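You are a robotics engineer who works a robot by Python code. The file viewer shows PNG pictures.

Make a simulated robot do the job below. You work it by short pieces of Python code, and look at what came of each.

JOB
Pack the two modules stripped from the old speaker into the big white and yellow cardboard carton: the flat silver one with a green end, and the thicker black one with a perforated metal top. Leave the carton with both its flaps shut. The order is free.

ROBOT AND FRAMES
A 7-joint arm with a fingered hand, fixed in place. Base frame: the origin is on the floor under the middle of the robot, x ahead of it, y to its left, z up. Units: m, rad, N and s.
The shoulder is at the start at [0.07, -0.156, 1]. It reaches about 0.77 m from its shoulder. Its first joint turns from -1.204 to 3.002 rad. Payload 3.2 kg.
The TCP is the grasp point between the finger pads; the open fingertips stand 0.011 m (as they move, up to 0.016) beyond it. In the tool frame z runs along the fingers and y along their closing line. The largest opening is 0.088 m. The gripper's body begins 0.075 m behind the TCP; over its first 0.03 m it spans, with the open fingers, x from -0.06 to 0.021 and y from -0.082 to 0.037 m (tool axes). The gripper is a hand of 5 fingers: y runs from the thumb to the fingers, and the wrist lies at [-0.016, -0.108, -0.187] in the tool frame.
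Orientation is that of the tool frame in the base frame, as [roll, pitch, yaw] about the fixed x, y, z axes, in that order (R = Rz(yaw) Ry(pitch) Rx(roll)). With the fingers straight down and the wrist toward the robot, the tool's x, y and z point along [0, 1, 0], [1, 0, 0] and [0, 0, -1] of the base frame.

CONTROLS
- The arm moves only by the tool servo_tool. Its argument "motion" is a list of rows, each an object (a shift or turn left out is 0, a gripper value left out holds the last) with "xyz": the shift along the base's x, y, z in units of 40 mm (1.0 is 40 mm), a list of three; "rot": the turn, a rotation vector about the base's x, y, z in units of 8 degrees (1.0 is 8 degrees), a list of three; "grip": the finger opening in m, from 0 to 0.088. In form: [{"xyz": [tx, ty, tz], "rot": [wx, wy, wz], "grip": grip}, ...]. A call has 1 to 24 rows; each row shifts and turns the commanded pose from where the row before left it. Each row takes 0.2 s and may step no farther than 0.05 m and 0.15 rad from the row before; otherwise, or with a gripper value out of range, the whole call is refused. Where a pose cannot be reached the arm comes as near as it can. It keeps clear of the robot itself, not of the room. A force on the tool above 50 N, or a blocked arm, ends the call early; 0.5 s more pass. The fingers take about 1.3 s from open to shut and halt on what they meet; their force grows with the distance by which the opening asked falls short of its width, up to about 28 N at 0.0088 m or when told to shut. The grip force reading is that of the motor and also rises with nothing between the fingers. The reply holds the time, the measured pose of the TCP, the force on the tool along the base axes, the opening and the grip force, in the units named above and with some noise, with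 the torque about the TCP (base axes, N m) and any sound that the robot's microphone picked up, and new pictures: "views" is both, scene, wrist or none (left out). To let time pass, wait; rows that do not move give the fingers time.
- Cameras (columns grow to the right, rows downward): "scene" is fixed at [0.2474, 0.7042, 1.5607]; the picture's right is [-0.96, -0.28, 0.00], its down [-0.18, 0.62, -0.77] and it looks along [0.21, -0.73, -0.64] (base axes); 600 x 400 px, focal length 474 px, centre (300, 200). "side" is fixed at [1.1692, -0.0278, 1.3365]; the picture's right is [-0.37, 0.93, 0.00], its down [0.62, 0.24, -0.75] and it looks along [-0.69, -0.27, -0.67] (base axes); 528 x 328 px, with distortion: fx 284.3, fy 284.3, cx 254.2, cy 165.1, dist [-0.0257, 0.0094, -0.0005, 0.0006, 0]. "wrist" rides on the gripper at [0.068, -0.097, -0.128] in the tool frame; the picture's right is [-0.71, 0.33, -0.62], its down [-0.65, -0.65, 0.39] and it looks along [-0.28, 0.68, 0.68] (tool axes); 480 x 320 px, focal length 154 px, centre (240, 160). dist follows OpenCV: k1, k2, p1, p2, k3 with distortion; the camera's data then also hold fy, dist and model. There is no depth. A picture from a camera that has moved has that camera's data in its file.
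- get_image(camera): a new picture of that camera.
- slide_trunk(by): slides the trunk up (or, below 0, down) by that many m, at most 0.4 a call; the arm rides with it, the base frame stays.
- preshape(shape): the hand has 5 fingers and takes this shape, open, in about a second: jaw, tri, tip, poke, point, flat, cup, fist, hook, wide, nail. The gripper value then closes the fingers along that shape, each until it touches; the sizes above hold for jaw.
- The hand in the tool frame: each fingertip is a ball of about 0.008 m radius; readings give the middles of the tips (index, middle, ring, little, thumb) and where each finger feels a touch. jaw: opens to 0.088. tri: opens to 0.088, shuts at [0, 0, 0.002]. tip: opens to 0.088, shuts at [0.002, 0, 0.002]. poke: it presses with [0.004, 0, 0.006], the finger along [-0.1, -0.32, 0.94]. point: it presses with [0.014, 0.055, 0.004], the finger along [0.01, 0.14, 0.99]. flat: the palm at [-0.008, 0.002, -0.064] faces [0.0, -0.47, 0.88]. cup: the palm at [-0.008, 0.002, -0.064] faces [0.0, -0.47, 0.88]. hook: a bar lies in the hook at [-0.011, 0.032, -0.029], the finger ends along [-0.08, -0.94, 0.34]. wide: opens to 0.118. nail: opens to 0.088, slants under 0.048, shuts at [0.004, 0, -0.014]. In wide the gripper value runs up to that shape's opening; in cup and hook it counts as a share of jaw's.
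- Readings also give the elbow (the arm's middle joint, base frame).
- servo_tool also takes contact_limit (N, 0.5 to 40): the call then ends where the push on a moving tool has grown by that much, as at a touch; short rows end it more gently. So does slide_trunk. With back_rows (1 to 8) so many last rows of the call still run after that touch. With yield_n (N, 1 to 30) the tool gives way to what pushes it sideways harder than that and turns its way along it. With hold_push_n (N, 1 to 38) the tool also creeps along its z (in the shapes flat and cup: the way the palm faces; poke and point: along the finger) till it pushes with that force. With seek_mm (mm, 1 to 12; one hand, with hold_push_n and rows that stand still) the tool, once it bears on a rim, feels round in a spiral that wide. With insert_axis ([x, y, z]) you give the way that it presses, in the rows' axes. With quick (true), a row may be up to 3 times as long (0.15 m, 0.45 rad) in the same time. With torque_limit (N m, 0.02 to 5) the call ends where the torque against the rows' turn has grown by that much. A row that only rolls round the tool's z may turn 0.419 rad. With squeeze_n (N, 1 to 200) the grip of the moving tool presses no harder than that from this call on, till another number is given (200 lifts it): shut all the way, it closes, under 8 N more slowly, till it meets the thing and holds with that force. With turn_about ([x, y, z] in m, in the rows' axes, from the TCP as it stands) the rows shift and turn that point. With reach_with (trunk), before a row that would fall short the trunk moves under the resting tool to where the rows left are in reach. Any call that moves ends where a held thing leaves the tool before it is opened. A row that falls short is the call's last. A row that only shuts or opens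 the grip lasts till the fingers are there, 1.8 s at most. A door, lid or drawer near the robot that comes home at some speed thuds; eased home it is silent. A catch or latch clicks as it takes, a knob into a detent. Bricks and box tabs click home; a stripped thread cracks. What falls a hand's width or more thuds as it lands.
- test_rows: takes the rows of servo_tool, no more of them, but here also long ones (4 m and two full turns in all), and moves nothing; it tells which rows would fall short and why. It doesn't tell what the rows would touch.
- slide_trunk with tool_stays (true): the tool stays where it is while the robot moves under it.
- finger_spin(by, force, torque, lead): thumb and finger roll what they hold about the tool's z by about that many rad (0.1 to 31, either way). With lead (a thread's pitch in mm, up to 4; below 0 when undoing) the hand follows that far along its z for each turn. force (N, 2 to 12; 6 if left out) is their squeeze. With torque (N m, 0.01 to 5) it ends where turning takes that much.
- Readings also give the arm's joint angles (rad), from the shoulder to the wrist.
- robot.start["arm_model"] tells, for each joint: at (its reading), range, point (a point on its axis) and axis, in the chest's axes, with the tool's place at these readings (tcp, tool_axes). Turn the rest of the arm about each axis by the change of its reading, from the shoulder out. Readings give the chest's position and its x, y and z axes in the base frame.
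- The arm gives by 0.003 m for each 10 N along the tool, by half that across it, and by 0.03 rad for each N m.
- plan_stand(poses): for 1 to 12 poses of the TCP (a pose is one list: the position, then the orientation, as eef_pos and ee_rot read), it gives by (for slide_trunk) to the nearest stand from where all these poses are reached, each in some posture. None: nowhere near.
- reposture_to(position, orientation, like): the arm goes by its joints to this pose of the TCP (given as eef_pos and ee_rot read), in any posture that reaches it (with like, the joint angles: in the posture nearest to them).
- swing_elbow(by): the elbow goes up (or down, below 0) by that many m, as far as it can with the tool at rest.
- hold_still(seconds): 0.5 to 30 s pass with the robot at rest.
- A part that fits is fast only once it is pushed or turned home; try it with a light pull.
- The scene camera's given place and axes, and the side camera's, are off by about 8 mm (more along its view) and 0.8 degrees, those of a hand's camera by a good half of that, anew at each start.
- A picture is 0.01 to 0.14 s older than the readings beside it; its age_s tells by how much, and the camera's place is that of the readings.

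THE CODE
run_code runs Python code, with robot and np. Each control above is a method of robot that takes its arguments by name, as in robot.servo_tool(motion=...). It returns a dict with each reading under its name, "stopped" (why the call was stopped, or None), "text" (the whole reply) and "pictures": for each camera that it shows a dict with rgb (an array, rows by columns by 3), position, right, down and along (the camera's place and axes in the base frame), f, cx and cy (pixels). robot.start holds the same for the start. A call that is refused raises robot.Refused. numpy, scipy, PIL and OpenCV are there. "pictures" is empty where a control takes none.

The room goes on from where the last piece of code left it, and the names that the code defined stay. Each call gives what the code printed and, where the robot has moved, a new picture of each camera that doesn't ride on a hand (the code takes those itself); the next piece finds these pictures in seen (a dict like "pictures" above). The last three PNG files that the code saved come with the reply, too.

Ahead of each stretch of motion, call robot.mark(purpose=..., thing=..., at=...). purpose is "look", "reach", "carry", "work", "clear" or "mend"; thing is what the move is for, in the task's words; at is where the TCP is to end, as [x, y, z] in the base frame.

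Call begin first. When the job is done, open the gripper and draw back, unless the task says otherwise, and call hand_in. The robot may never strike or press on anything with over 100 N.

Request:
begin()

```text
The code runs in /workdir/runs/start0.
clock: 0.0
eef_pos: [0.4518, 0.0303, 1.0591]
ee_rot: [-3.14, -0.003, 1.571]
wrist_force: [0.5, -0.6, 0.2]
ft_torque: [0.02, 0.02, -0.04]
gripper_width: 0.0879
gripper_force: 0.1
shape: jaw
fingertips: [[0.0091, 0.0504, -0.0005], [-0.0097, 0.0519, 0.004], [-0.0282, 0.0508, -0.0015], [-0.0464, 0.0471, -0.02], [-0.0003, -0.0517, 0.0022]]
joint angles: [2.538, 0.494, 1.311, 1.705, 1.84, 1.435, -1.984]
elbow: [0.2094, -0.2491, 1.1864]
trunk travel left (down, up): [-0.625, 0.215]
chest position: [0.0014, -0.0005, 0.9993]
chest axes: [[1.0, -0.0002, -0.0005], [0.0002, 1.0, 0.0008], [0.0005, -0.0008, 1.0]]
at 0 s; pictures: scene, side
```

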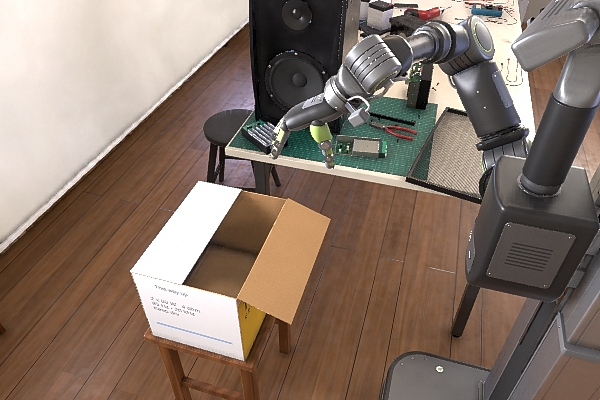

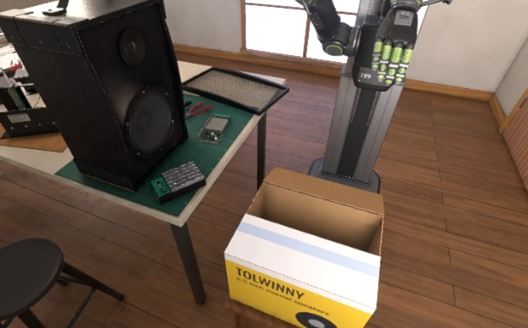

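```python
import numpy as np, cv2
from PIL import Image
print(robot.start.keys())
for k,v in robot.start.items():
    if k not in('pictures','text'): print(k,v)
P=robot.start['pictures']
for k,v in P.items():
    print(k,{a:(b if a!='rgb' else b.shape) for a,b in v.items()})
def save(rgb,name,scale=2,box=None):
    im=Image.fromarray(rgb)
    if box: im=im.crop(box)
    im=im.resize((int(im.width*scale),int(im.height*scale)),Image.LANCZOS)
    im.save(name)
save(P['scene']['rgb'],'scene.png',2.5)
save(P['side']['rgb'],'side.png',3)
w=robot.get_image(camera='wrist')
print(w.keys())
save(w['pictures']['wrist']['rgb'],'wrist.png',2.5)
```

```text
dict_keys(['stopped', 'text', 'clock', 'eef_pos', 'ee_rot', 'wrist_force', 'ft_torque', 'gripper_width', 'gripper_force', 'shape', 'fingertips', 'joint angles', 'elbow', 'trunk travel left (down, up)', 'chest position', 'chest axes', 'pictures', 'arm_model'])
stopped None
clock 0.0
eef_pos [0.4518, 0.0303, 1.0591]
ee_rot [-3.14, -0.003, 1.571]
wrist_force [0.5, -0.6, 0.2]
ft_torque [0.02, 0.02, -0.04]
gripper_width 0.0879
gripper_force 0.1
shape jaw
fingertips [[0.0091, 0.0504, -0.0005], [-0.0097, 0.0519, 0.004], [-0.0282, 0.0508, -0.0015], [-0.0464, 0.0471, -0.02], [-0.0003, -0.0517, 0.0022]]
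joint angles [2.538, 0.494, 1.311, 1.705, 1.84, 1.435, -1.984]
elbow [0.2094, -0.2491, 1.1864]
trunk travel left (down, up) [-0.625, 0.215]
chest position [0.0014, -0.0005, 0.9993]
chest axes [[1.0, -0.0002, -0.0005], [0.0002, 1.0, 0.0008], [0.0005, -0.0008, 1.0]]
arm_model {'at': [2.53753, 0.4934, 1.31127, 1.70588, 1.83888, 1.43484, -1.98392], 'range': [[-1.15192, 2.96706], [-0.40143, 2.56563], [-2.56563, 2.56563], [0.03491, 2.51327], [-2.86234, 2.86234], [-2.00713, 2.00713], [-3.00197, 3.00197]], 'point': [[0.0695, -0.0893, 0.0004], [0.0695, -0.1549, 0.0004], [0.1067, -0.1902, 0.0545], [0.2069, -0.2485, 0.1872], [0.2613, -0.1707, 0.2209], [0.3435, 0.016, 0.2478], [0.3766, 0.016, 0.2039]], 'axis': [[0.0, -1.0, 0.0008], [0.8234, -0.0004, -0.5675], [0.4998, -0.473, 0.7256], [-0.7268, 0.2265, 0.6484], [0.3995, 0.9074, 0.1308], [-0.7313, 0.4014, -0.5514], [0.6019, -0.0005, -0.7986]], 'slides': [False, False, False, False, False, False, False], 'tcp': [0.4512, 0.0321, 0.061], 'tool_axes': [[0.0002, 1.0, -0.0005], [1.0, -0.0002, 0.0001], [0.0001, -0.0005, -1.0]]}
scene {'position': array([0.2474, 0.7042, 1.5607]), 'right': array([-0.96  , -0.2799,  0.    ]), 'down': array([-0.1801,  0.6177, -0.7655]), 'along': array([ 0.2142, -0.7349, -0.6434]), 'f': 474.3, 'cx': 300.0, 'cy': 200.0, 'age_s': 0.04, 'rgb': (400, 600, 3)}
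wrist {'position': array([0.3565, 0.0982, 1.1873]), 'right': array([ 0.3319, -0.7085,  0.6228]), 'down': array([-0.654 , -0.6486, -0.3893]), 'along': array([ 0.6797, -0.278 , -0.6788]), 'f': 153.5, 'cx': 240.0, 'cy': 160.0, 'age_s': 0.026, 'rgb': (320, 480, 3)}
side {'position': array([ 1.1692, -0.0278,  1.3365]), 'right': array([-0.3665,  0.9304,  0.    ]), 'down': array([ 0.6194,  0.244 , -0.7462]), 'along': array([-0.6943, -0.2735, -0.6657]), 'f': 284.3, 'cx': 254.2, 'cy': 165.1, 'fy': 284.3, 'dist': array([-0.0257,  0.0094, -0.0005,  0.0006,  0.    ]), 'model': 'radial', 'age_s': 0.047, 'rgb': (328, 528, 3)}
dict_keys(['stopped', 'text', 'taken', 'pictures'])
at 0 s; pictures: scene.png, side.png, wrist.png
```

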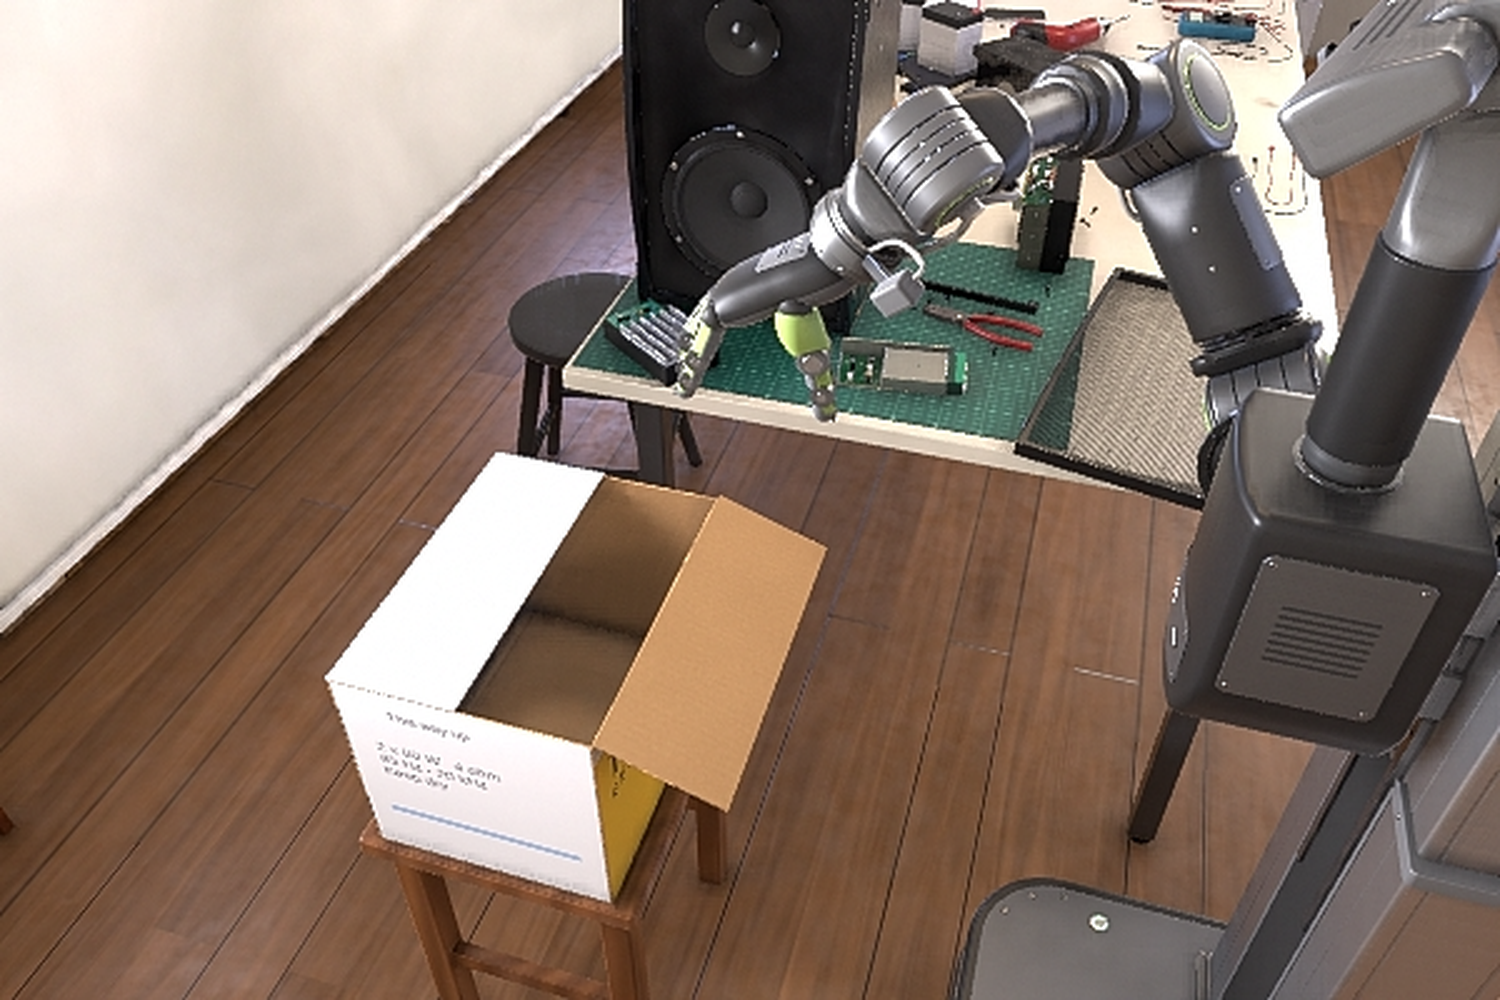

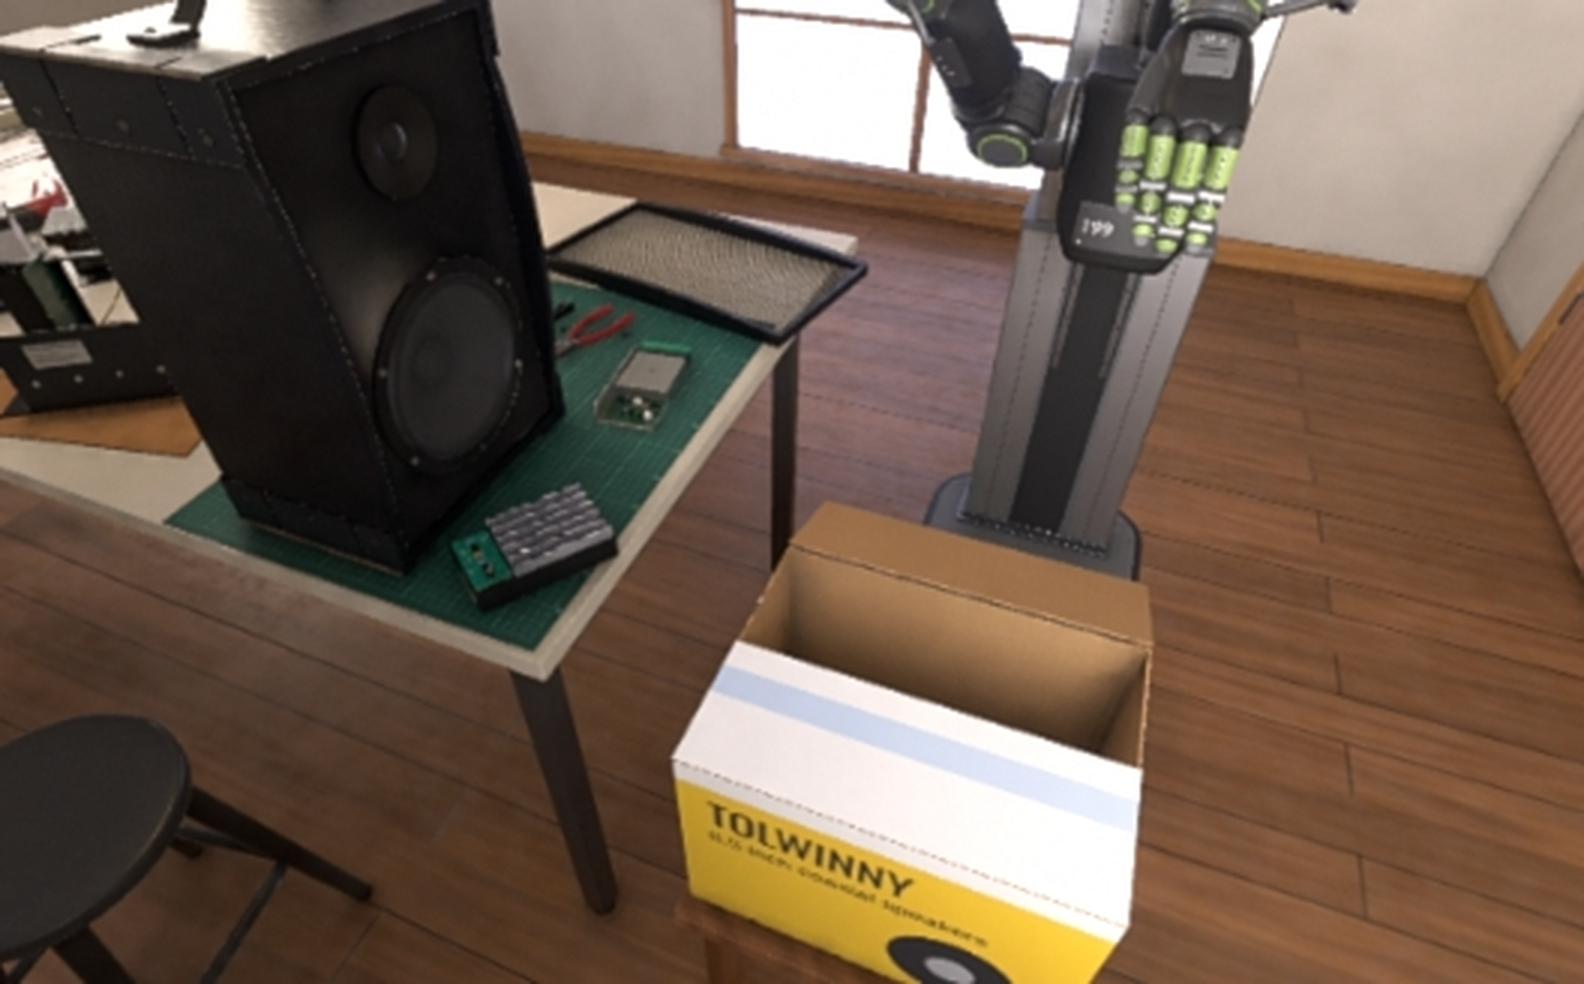

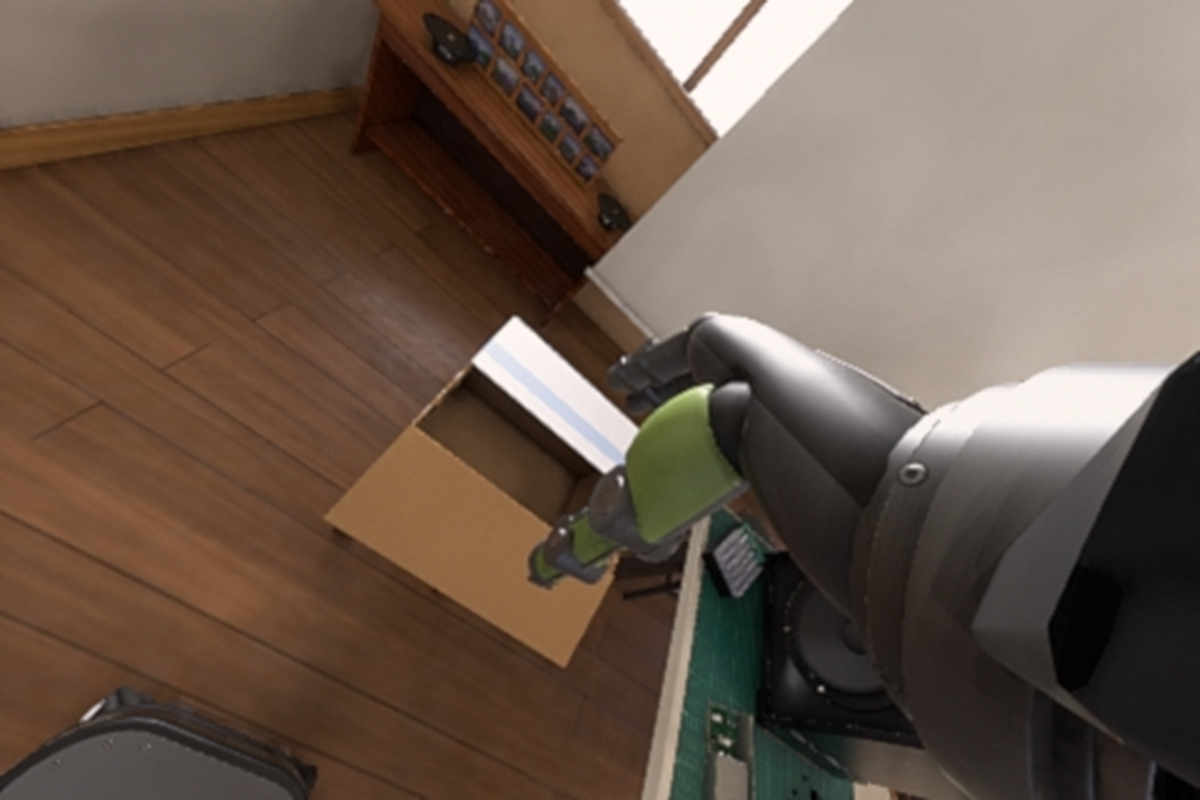

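```python
from PIL import ImageDraw
from scipy.spatial.transform import Rotation as Rot
np.set_printoptions(precision=4,suppress=True,linewidth=160)
def avgpic(cam,n=6):
    acc=None
    for i in range(n):
        p=robot.get_image(camera=cam)['pictures'][cam]
        acc=p['rgb'].astype(float) if acc is None else acc+p['rgb']
    p=dict(p); p['rgb']=np.clip(acc/n,0,255).round().astype(np.uint8)
    return p
def zoom(p,box,name,scale=8,step=10,gamma=1.0,pts=None,lines=None,grid=True):
    rgb=p['rgb'] if isinstance(p,dict) else p
    if gamma!=1: rgb=(255*(rgb/255.)**gamma).astype(np.uint8)
    im=Image.fromarray(rgb).crop(box)
    im=im.resize((int(im.width*scale),int(im.height*scale)),Image.BICUBIC)
    d=ImageDraw.Draw(im)
    # coordinates: continuous, pixel i spans [i,i+1]
    if grid:
        for x in range((box[0]//step+1)*step,box[2],step):
            X=(x-box[0])*scale; d.line([X,0,X,8],fill=(255,255,0)); d.text((X+2,8),str(x),fill=(255,255,0))
            for y in range((box[1]//step+1)*step,box[3],step):
                Y=(y-box[1])*scale; d.ellipse([X-1,Y-1,X+1,Y+1],fill=(255,0,255))
        for y in range((box[1]//step+1)*step,box[3],step):
            Y=(y-box[1])*scale; d.line([0,Y,8,Y],fill=(255,255,0)); d.text((10,Y-5),str(y),fill=(255,255,0))
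    if pts is not None:
        for (u,v) in pts:
            X=(u-box[0])*scale;Y=(v-box[1])*scale
            d.line([X-5,Y,X+5,Y],fill=(255,0,0));d.line([X,Y-5,X,Y+5],fill=(255,0,0))
    if lines is not None:
        for a,b in lines:
            d.line([(a[0]-box[0])*scale,(a[1]-box[1])*scale,(b[0]-box[0])*scale,(b[1]-box[1])*scale],fill=(0,255,255))
    im.save(name)
S0=avgpic('scene');D0=avgpic('side');W0=avgpic('wrist')
zoom(S0,(120,165,345,385),'a.png',5)
zoom(D0,(210,155,400,328),'b.png',6)
zoom(W0,(120,115,290,280),'c.png',6)
```

```text
at 0 s; pictures: a.png, b.png, c.png
```

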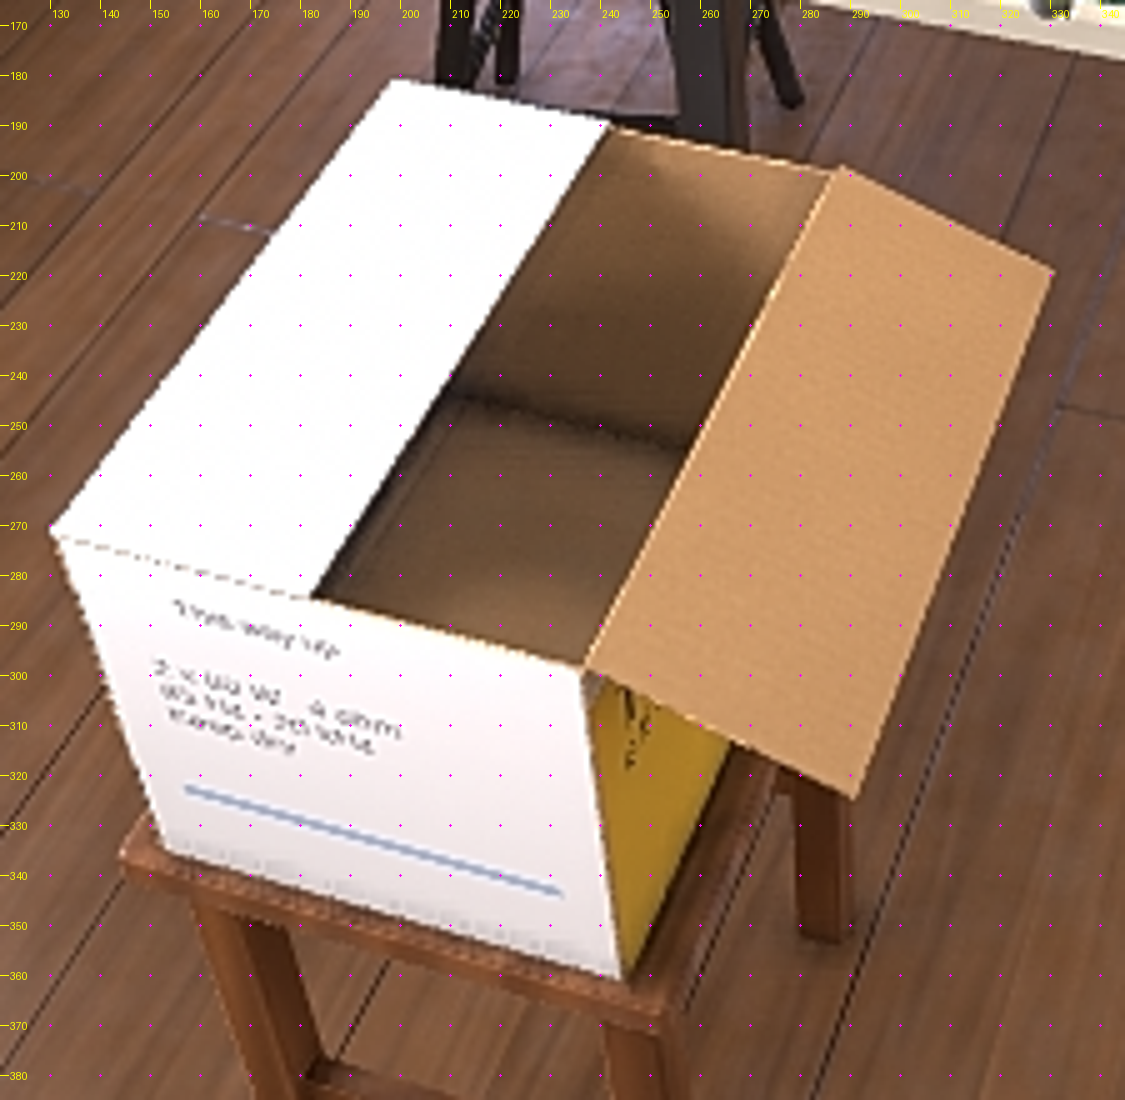

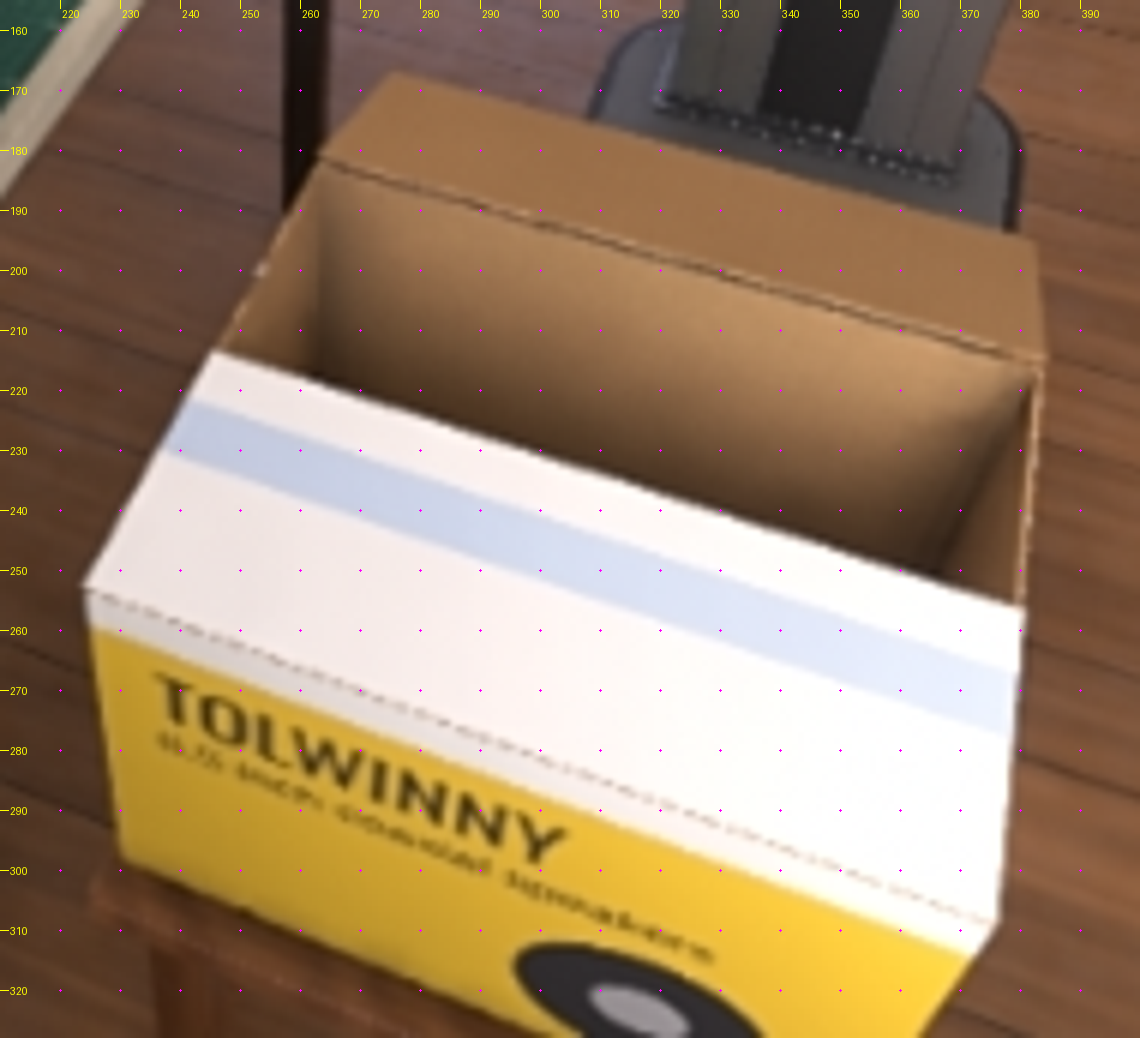

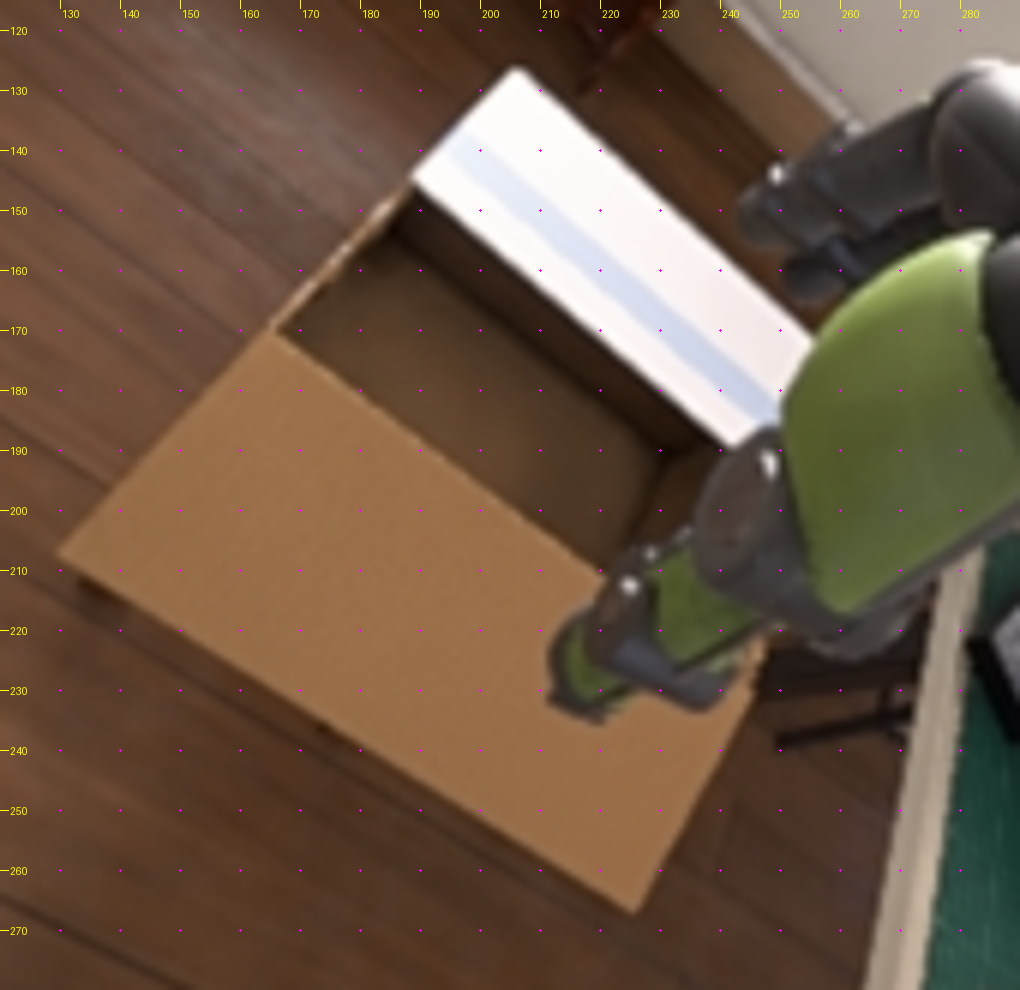

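```python
zoom(S0,(215,105,305,170),'a.png',12,step=5,gamma=0.7)
zoom(S0,(320,100,430,190),'b.png',11,step=5,gamma=0.8)
zoom(D0,(135,95,245,235),'c.png',9,step=5,gamma=0.7)
```

```text
at 0 s; pictures: a.png, b.png, c.png
```

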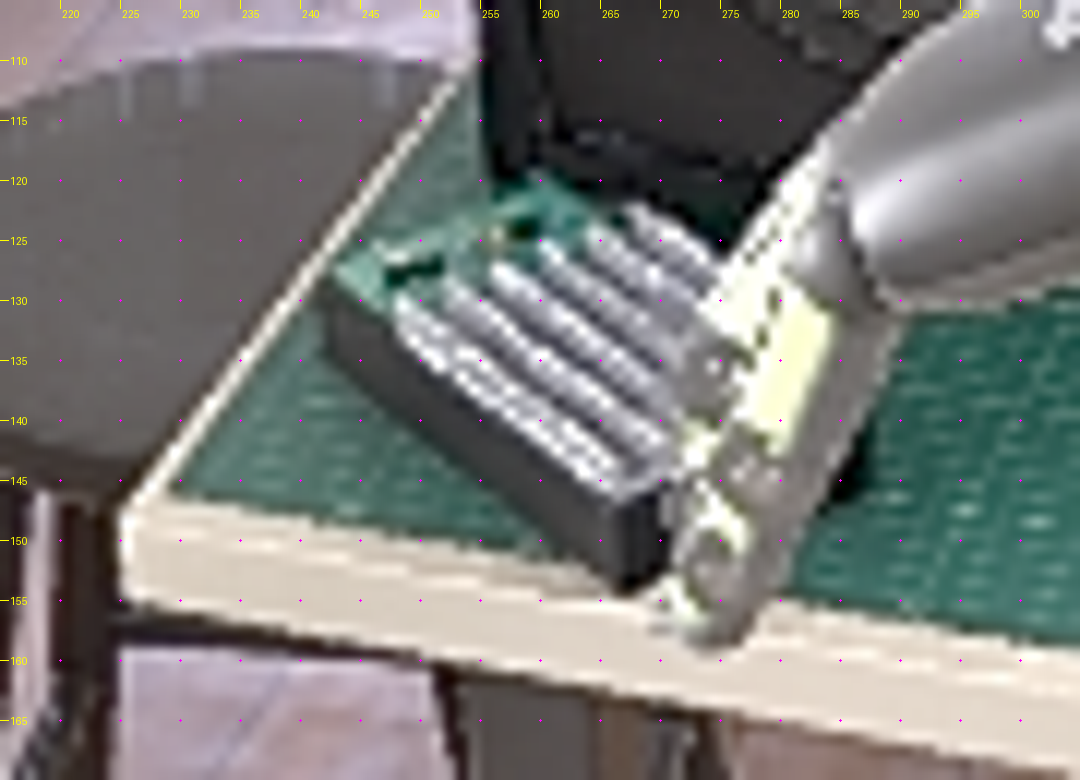

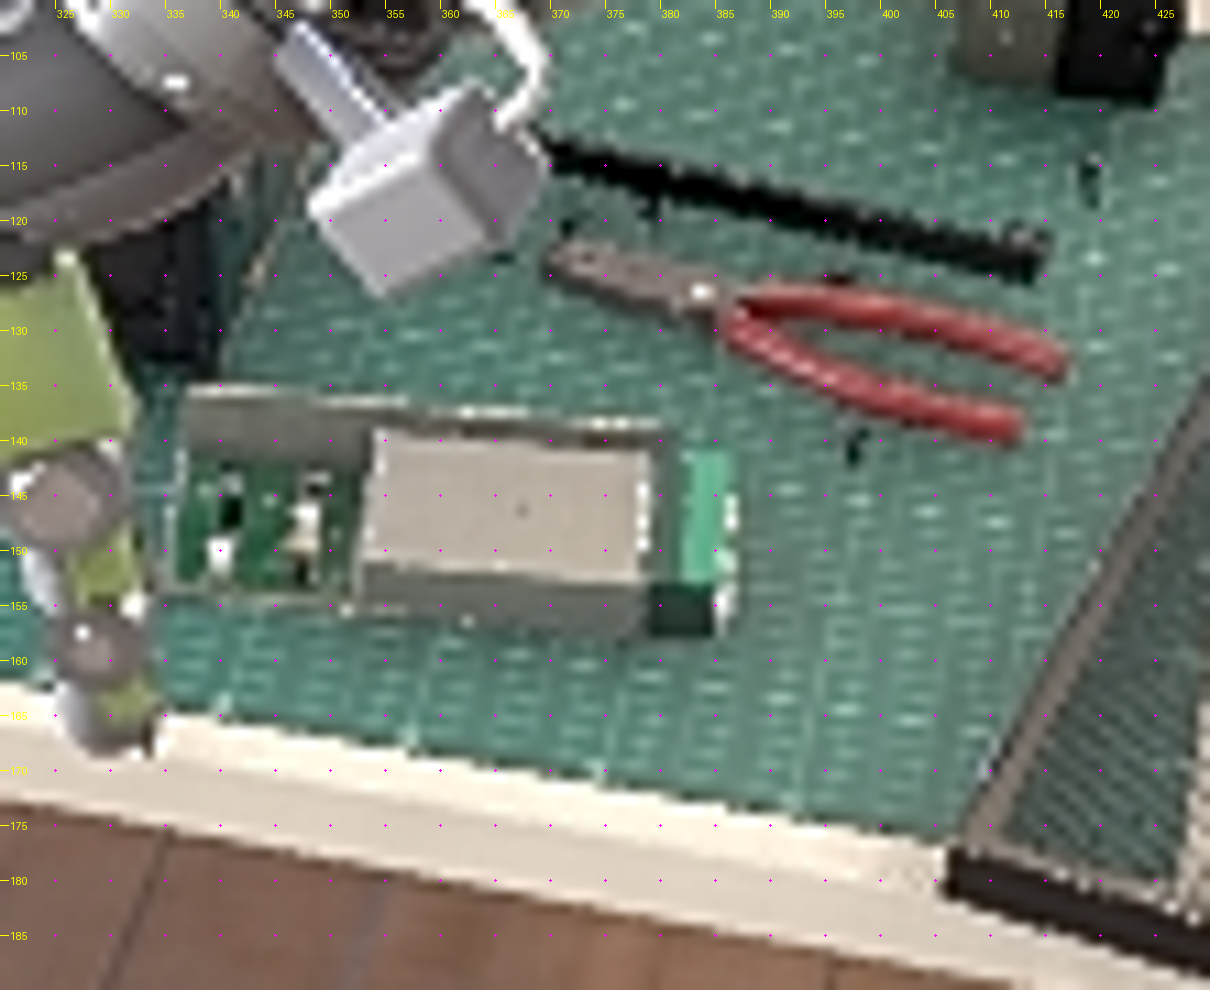

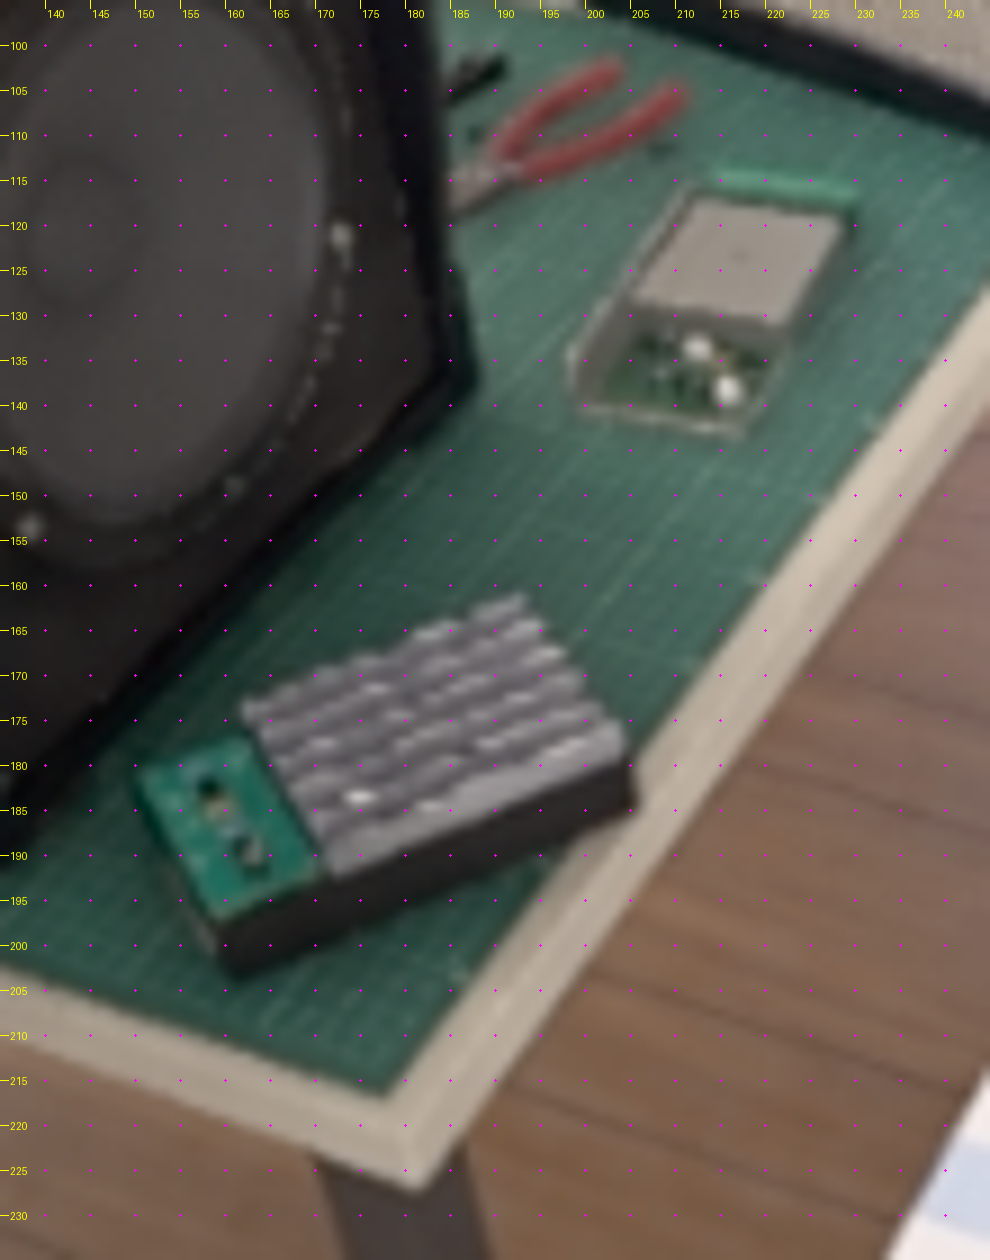

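```python
def ray(p,u,v):
    x=(u-p['cx'])/p['f']; y=(v-p['cy'])/p.get('fy',p['f'])
    if 'dist' in p:
        K=np.array([[p['f'],0,p['cx']],[0,p.get('fy',p['f']),p['cy']],[0,0,1]])
        x,y=cv2.undistortPoints(np.array([[[u,v]]],float),K,np.array(p['dist'],float))[0,0]
    d=np.array(p['along'])+x*np.array(p['right'])+y*np.array(p['down'])
    return np.array(p['position']),d/np.linalg.norm(d)
def proj(p,X):
    X=np.atleast_2d(np.array(X,float))-p['position']
    z=X@p['along'];x=X@p['right']/z;y=X@p['down']/z
    if 'dist' in p:
        k1,k2,p1,p2,k3=p['dist'];r2=x*x+y*y;s=1+k1*r2+k2*r2**2+k3*r2**3
        x,y=x*s+2*p1*x*y+p2*(r2+2*x*x),y*s+p1*(r2+2*y*y)+2*p2*x*y
    return np.c_[p['cx']+p['f']*x,p['cy']+p.get('fy',p['f'])*y]
def tri(*obs):
    A=np.zeros((3,3));b=np.zeros(3);R=[]
    for p,uv in obs:
        o,d=ray(p,*uv);M=np.eye(3)-np.outer(d,d);A+=M;b+=M@o;R.append((o,M))
    X=np.linalg.solve(A,b)
    return X,[round(float(np.linalg.norm(M@(X-o))),4) for o,M in R]
def onz(p,uv,z):
    o,d=ray(p,*uv);return o+d*(z-o[2])/d[2]
def Rm(rpy): return Rot.from_euler('xyz',rpy).as_matrix()
st=robot.start
tips=np.array(st['eef_pos'])+np.array(st['fingertips'])@Rm(st['ee_rot']).T
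print(tips)
zoom(W0,(260,195,330,320),'a.png',9,step=5,gamma=0.7)
zoom(D0,(360,0,430,100),'b.png',10,step=5,gamma=0.7,pts=proj(D0,tips))
zoom(S0,(260,110,345,175),'c.png',12,step=5,gamma=1,pts=proj(S0,tips))
print(proj(W0,tips),proj(D0,tips),proj(S0,tips))
```

```text
[[ 0.5022  0.0394  1.0595]
 [ 0.5037  0.0206  1.055 ]
 [ 0.5026  0.0021  1.0604]
 [ 0.4989 -0.0161  1.0789]
 [ 0.4001  0.03    1.057 ]]
[[247.9345 154.3634]
 [255.5468 164.0364]
 [267.1804 171.6934]
 [286.136  177.6249]
 [219.4256 234.433 ]] [[392.0819  79.7148]
 [382.6085  80.5102]
 [374.7524  76.678 ]
 [368.6663  66.8818]
 [388.8043  63.3535]] [[267.9269 160.0548]
 [270.6003 156.3216]
 [274.2345 148.6148]
 [278.8388 135.5218]
 [323.4408 167.5219]]
at 0 s; pictures: a.png, b.png, c.png
```

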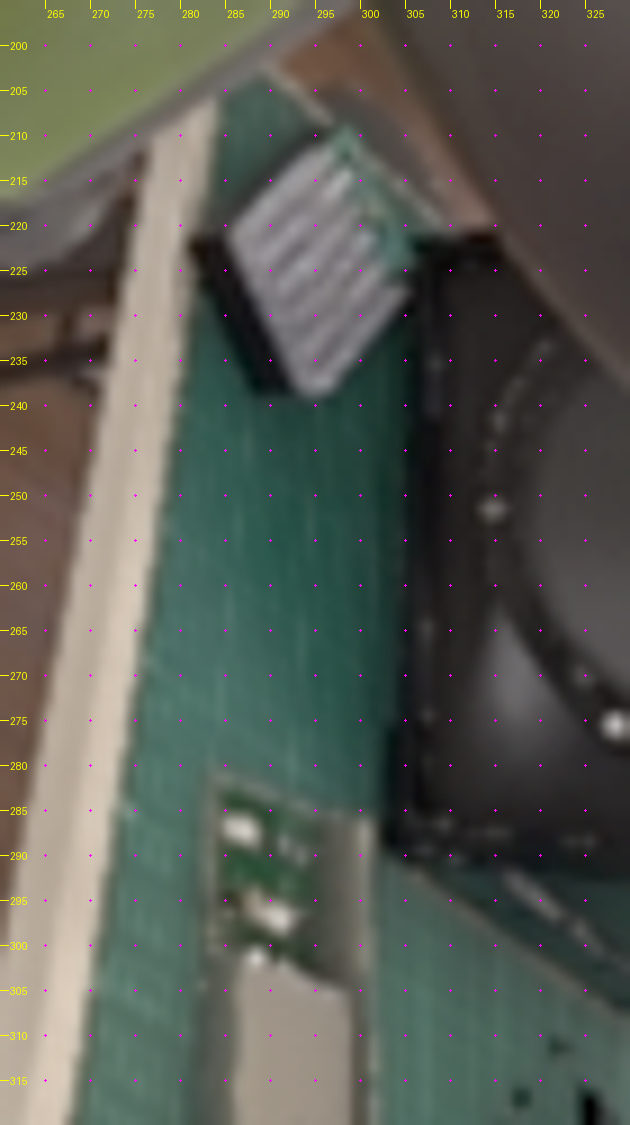

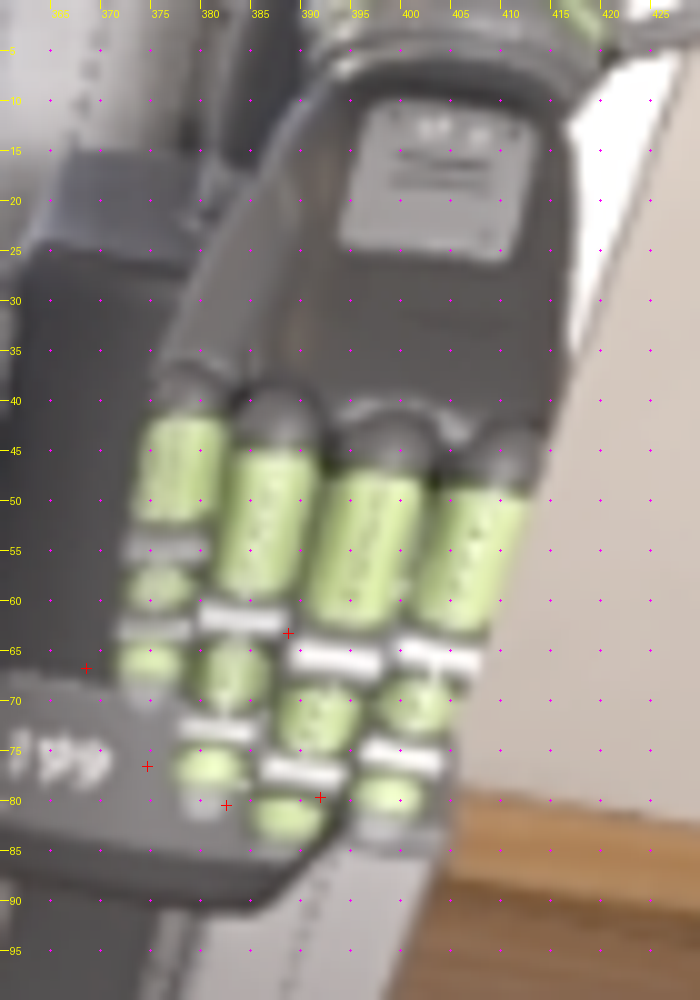

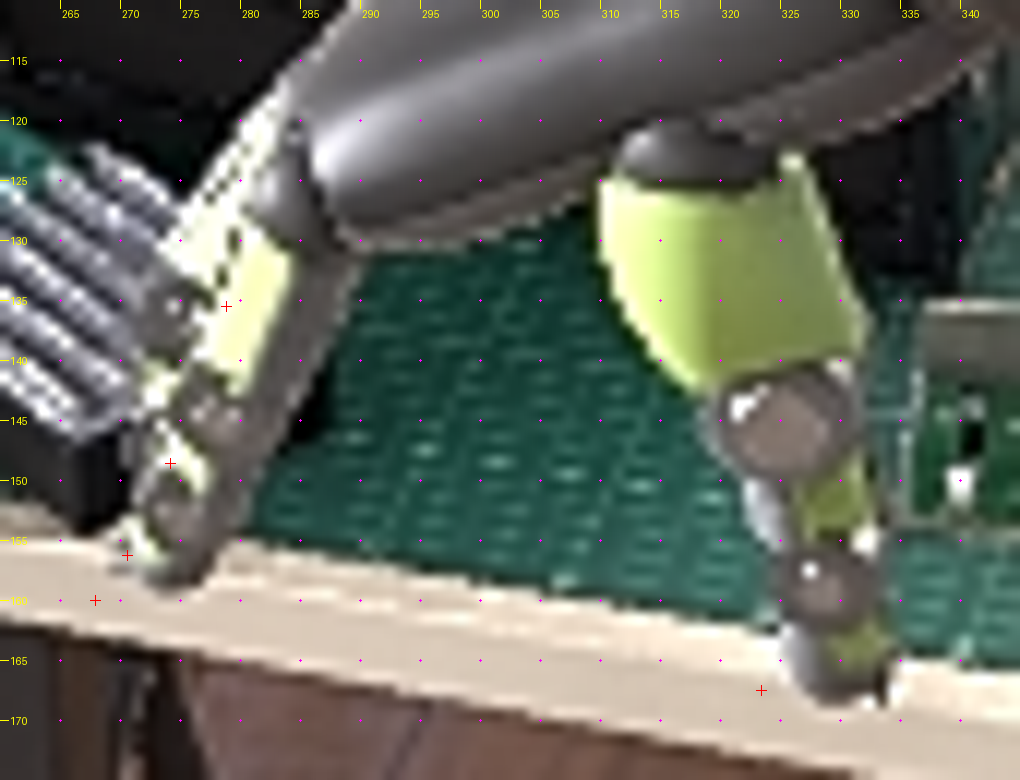

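```python
from scipy.optimize import least_squares
def adj(p,x,toolR=None):
    q=dict(p); dR=Rot.from_rotvec(x[3:6]).as_matrix(); dp=np.array(x[:3])
    if toolR is not None:
        dR=toolR@dR@toolR.T; dp=toolR@dp
    q['position']=np.array(p['position'])+dp
    for k in('right','down','along'): q[k]=dR@np.array(p[k])
    return q
R0=Rm(st['ee_rot'])
cams={'S':(S0,None),'D':(D0,None),'W0':(W0,R0)}
known=[('S',tips[0],(274.2,155.0),1),('S',tips[4],(329.5,164.3),1),
('D',tips[0],(398,81.5),1),('D',tips[1],(388.3,82.3),1),('D',tips[2],(380.3,78.5),1),('D',tips[3],(374.5,68.3),1),
('W0',tips[0],(248,151.5),2),('W0',tips[4],(218,229),3)]
obs={
'A':{'S':(198.3,180.7),'D':(223.7,252.7)},
'B':{'S':(129.5,271),'D':(376.5,308.5),'W0':(206,125.5)},
'C':{'S':(242.3,189.5),'D':(245.3,213.3)},
'Dd':{'S':(181.7,284.5),'D':(381,256.3),'W0':(188.3,144.5)},
'E':{'S':(287.5,198.5),'D':(263,180.8)},
'F':{'S':(237,298.5),'D':(384,214.8),'W0':(165,170)},
'G':{'S':(331,219),'D':(275.5,166.8),'W0':(225.7,267.3)},
'H':{'S':(291,324.7),'D':(382.5,195.3),'W0':(129.3,207.2)},
'mat':{'S':(228.7,146),'D':(177.7,217)},
'tabbot':{'S':(225.3,155.3),'D':(181.3,227.3)},
'kb':{'S':(267,154.7),'D':(206,185),'W0':(281,222)},
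'kt':{'S':(266.5,146),'D':(204.5,178),'W0':(285.3,220.5)},
'kp1':{'S':(242.7,127.5),'D':(159.3,197.3)},
'kp2':{'S':(260,119.5),'D':(150.3,180.5)},
'kg2':{'S':(267.5,122),'D':(162,173.3),'W0':(305.5,227)},
'kg3':{'D':(193,161),'W0':(294.5,239)},
'sscrew':{'S':(367.5,146.3),'D':(217.3,123.3)},
'cap1':{'S':(340,150.3),'D':(216,138.3),'W0':(286.7,287.2)},
'cap2':{'S':(348,147),'D':(212.5,133.5),'W0':(290.8,296.8)},
'pl1':{'S':(416,133),'D':(203,102.8)},
'pl2':{'S':(412,139),'D':(210.3,105.5)},
'screw':{'S':(397.7,140.7),'D':(208.3,111.7)},
'swall':{'S':(337,135.5),'D':(198.3,134),'W0':(300.7,286)},
'sc':{'S':(335,154),'D':(217.5,143.2),'W0':(283.5,280.5)},
}
def solve(cons=None):
    names=list(obs)
    X0=[tri(*[(cams[c][0],uv) for c,uv in obs[n].items()])[0] for n in names]
    def mk(x):
        return {c:adj(p,x[0:6] if c[0]=='S' else x[6:12] if c[0]=='D' else x[12:18],tR) for c,(p,tR) in cams.items()}
    def res(x):
        C=mk(x);r=[]
        for i,(sp,sr) in enumerate([(0.007,0.011),(0.007,0.011),(0.004,0.007)]):
            r+=list(x[6*i:6*i+3]/sp)+list(x[6*i+3:6*i+6]/sr)
        for c,X,uv,s in known: r+=list((proj(C[c],X)[0]-uv)/s)
        Pt={n:x[18+3*i:21+3*i] for i,n in enumerate(names)}
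        for n in names:
            for c,uv in obs[n].items(): r+=list((proj(C[c],Pt[n])[0]-uv)/0.6)
        if cons: r+=cons(Pt)
        return np.array(r)
    o=least_squares(res,np.r_[np.zeros(18),np.ravel(X0)],loss='soft_l1',x_scale=0.01)
    C=mk(o.x);Pt={n:o.x[18+3*i:21+3*i] for i,n in enumerate(names)}
    return o,C,Pt
def cons(P):
    z=lambda a,b,s:(P[a][2]-P[b][2])/s
    return [z('A','B',.001),z('C','Dd',.001),z('E','F',.001),z('G','H',.001),z('A','E',.003),z('mat','screw',.003),z('mat','kb',.002),z('pl1','pl2',.002)]
o,C,Pt=solve(cons)
print(o.cost,o.x[:18].reshape(3,6))
for n in Pt: print(n,Pt[n],{c:(proj(C[c],Pt[n])[0]-uv).round(1).tolist() for c,uv in obs[n].items()})
for c,X,uv,s in known: print(c,proj(C[c],X)[0]-uv)
```

```text
11.346817483796851 [[ 0.0025  0.0002 -0.0064  0.0022  0.0016  0.013 ]
 [-0.001  -0.004   0.0008 -0.0045  0.0004  0.0114]
 [ 0.0004 -0.0057 -0.0042  0.0007  0.0016  0.0015]]
A [ 0.8469 -0.2462  0.7123] {'S': [0.1, -0.2], 'D': [0.1, 0.1]}
B [0.8455 0.114  0.7125] {'S': [0.2, 0.1], 'D': [0.1, 0.1], 'W0': [0.2, 0.1]}
C [ 0.7115 -0.2473  0.71  ] {'S': [-0.2, 0.0], 'D': [-0.0, -0.2]}
Dd [0.7111 0.1138 0.7102] {'S': [0.0, 0.3], 'D': [-0.2, -0.1], 'W0': [0.2, -0.3]}
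E [ 0.5756 -0.2459  0.7117] {'S': [0.1, -0.1], 'D': [0.1, 0.1]}
F [0.5757 0.1126 0.7116] {'S': [0.0, -0.4], 'D': [-0.1, 0.2], 'W0': [-0.5, -0.1]}
G [ 0.45   -0.2468  0.6664] {'S': [0.1, 0.3], 'D': [-0.2, -0.1], 'W0': [0.1, -0.1]}
H [0.451  0.1136 0.6663] {'S': [-0.2, -0.1], 'D': [-0.1, -0.2], 'W0': [-0.2, 0.0]}
mat [ 0.814  -0.3948  0.7436] {'S': [-0.2, -0.1], 'D': [0.1, -0.1]}
tabbot [ 0.8228 -0.384   0.7144] {'S': [0.1, -0.1], 'D': [0.1, 0.1]}
kb [ 0.6844 -0.3838  0.7443] {'S': [0.1, 0.0], 'D': [-0.2, -0.0], 'W0': [-0.5, -0.1]}
kt [ 0.6855 -0.3832  0.774 ] {'S': [-0.2, 0.4], 'D': [0.0, -0.1], 'W0': [0.8, 0.2]}
kp1 [ 0.793  -0.4614  0.7719] {'S': [-0.2, 0.5], 'D': [-0.2, -0.4]}
kp2 [ 0.7553 -0.5172  0.7776] {'S': [0.1, -0.1], 'D': [0.1, 0.1]}
kg2 [ 0.7228 -0.4998  0.7841] {'S': [0.2, -0.1], 'D': [-0.1, -0.1], 'W0': [-0.4, -0.3]}
kg3 [ 0.6402 -0.4471  0.779 ] {'D': [0.3, 0.5], 'W0': [0.9, 0.2]}
sscrew [ 0.4036 -0.492   0.7601] {'S': [-0.0, 0.1], 'D': [-0.0, -0.1]}
cap1 [ 0.4791 -0.458   0.7525] {'S': [0.1, 0.1], 'D': [-0.0, -0.0], 'W0': [0.2, -0.1]}
cap2 [ 0.46   -0.4819  0.7537] {'S': [0.1, -0.1], 'D': [0.0, 0.1], 'W0': [-0.1, -0.1]}
pl1 [ 0.2734 -0.6287  0.7486] {'S': [-0.0, 0.1], 'D': [-0.0, -0.1]}
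pl2 [ 0.2814 -0.5898  0.7486] {'S': [-0.0, 0.1], 'D': [-0.1, -0.1]}
screw [ 0.3227 -0.5762  0.7438] {'S': [0.1, -0.1], 'D': [0.1, 0.2]}
swall [ 0.5026 -0.5114  0.7697] {'S': [-0.0, -0.4], 'D': [0.2, 0.6], 'W0': [0.0, 0.2]}
sc [ 0.4926 -0.4461  0.7446] {'S': [-0.3, 0.1], 'D': [-0.1, -0.1], 'W0': [-0.1, 0.2]}
S [-0.2313  0.8634]
S [ 0.2357 -0.5095]
D [ 0.0498 -0.1511]
D [ 0.1461 -0.1727]
D [ 0.2139 -0.2395]
D [-0.0855  0.1114]
W0 [-0.558   1.5501]
W0 [ 2.155 -0.176]
at 0 s; pictures: none, as the robot has not moved
```

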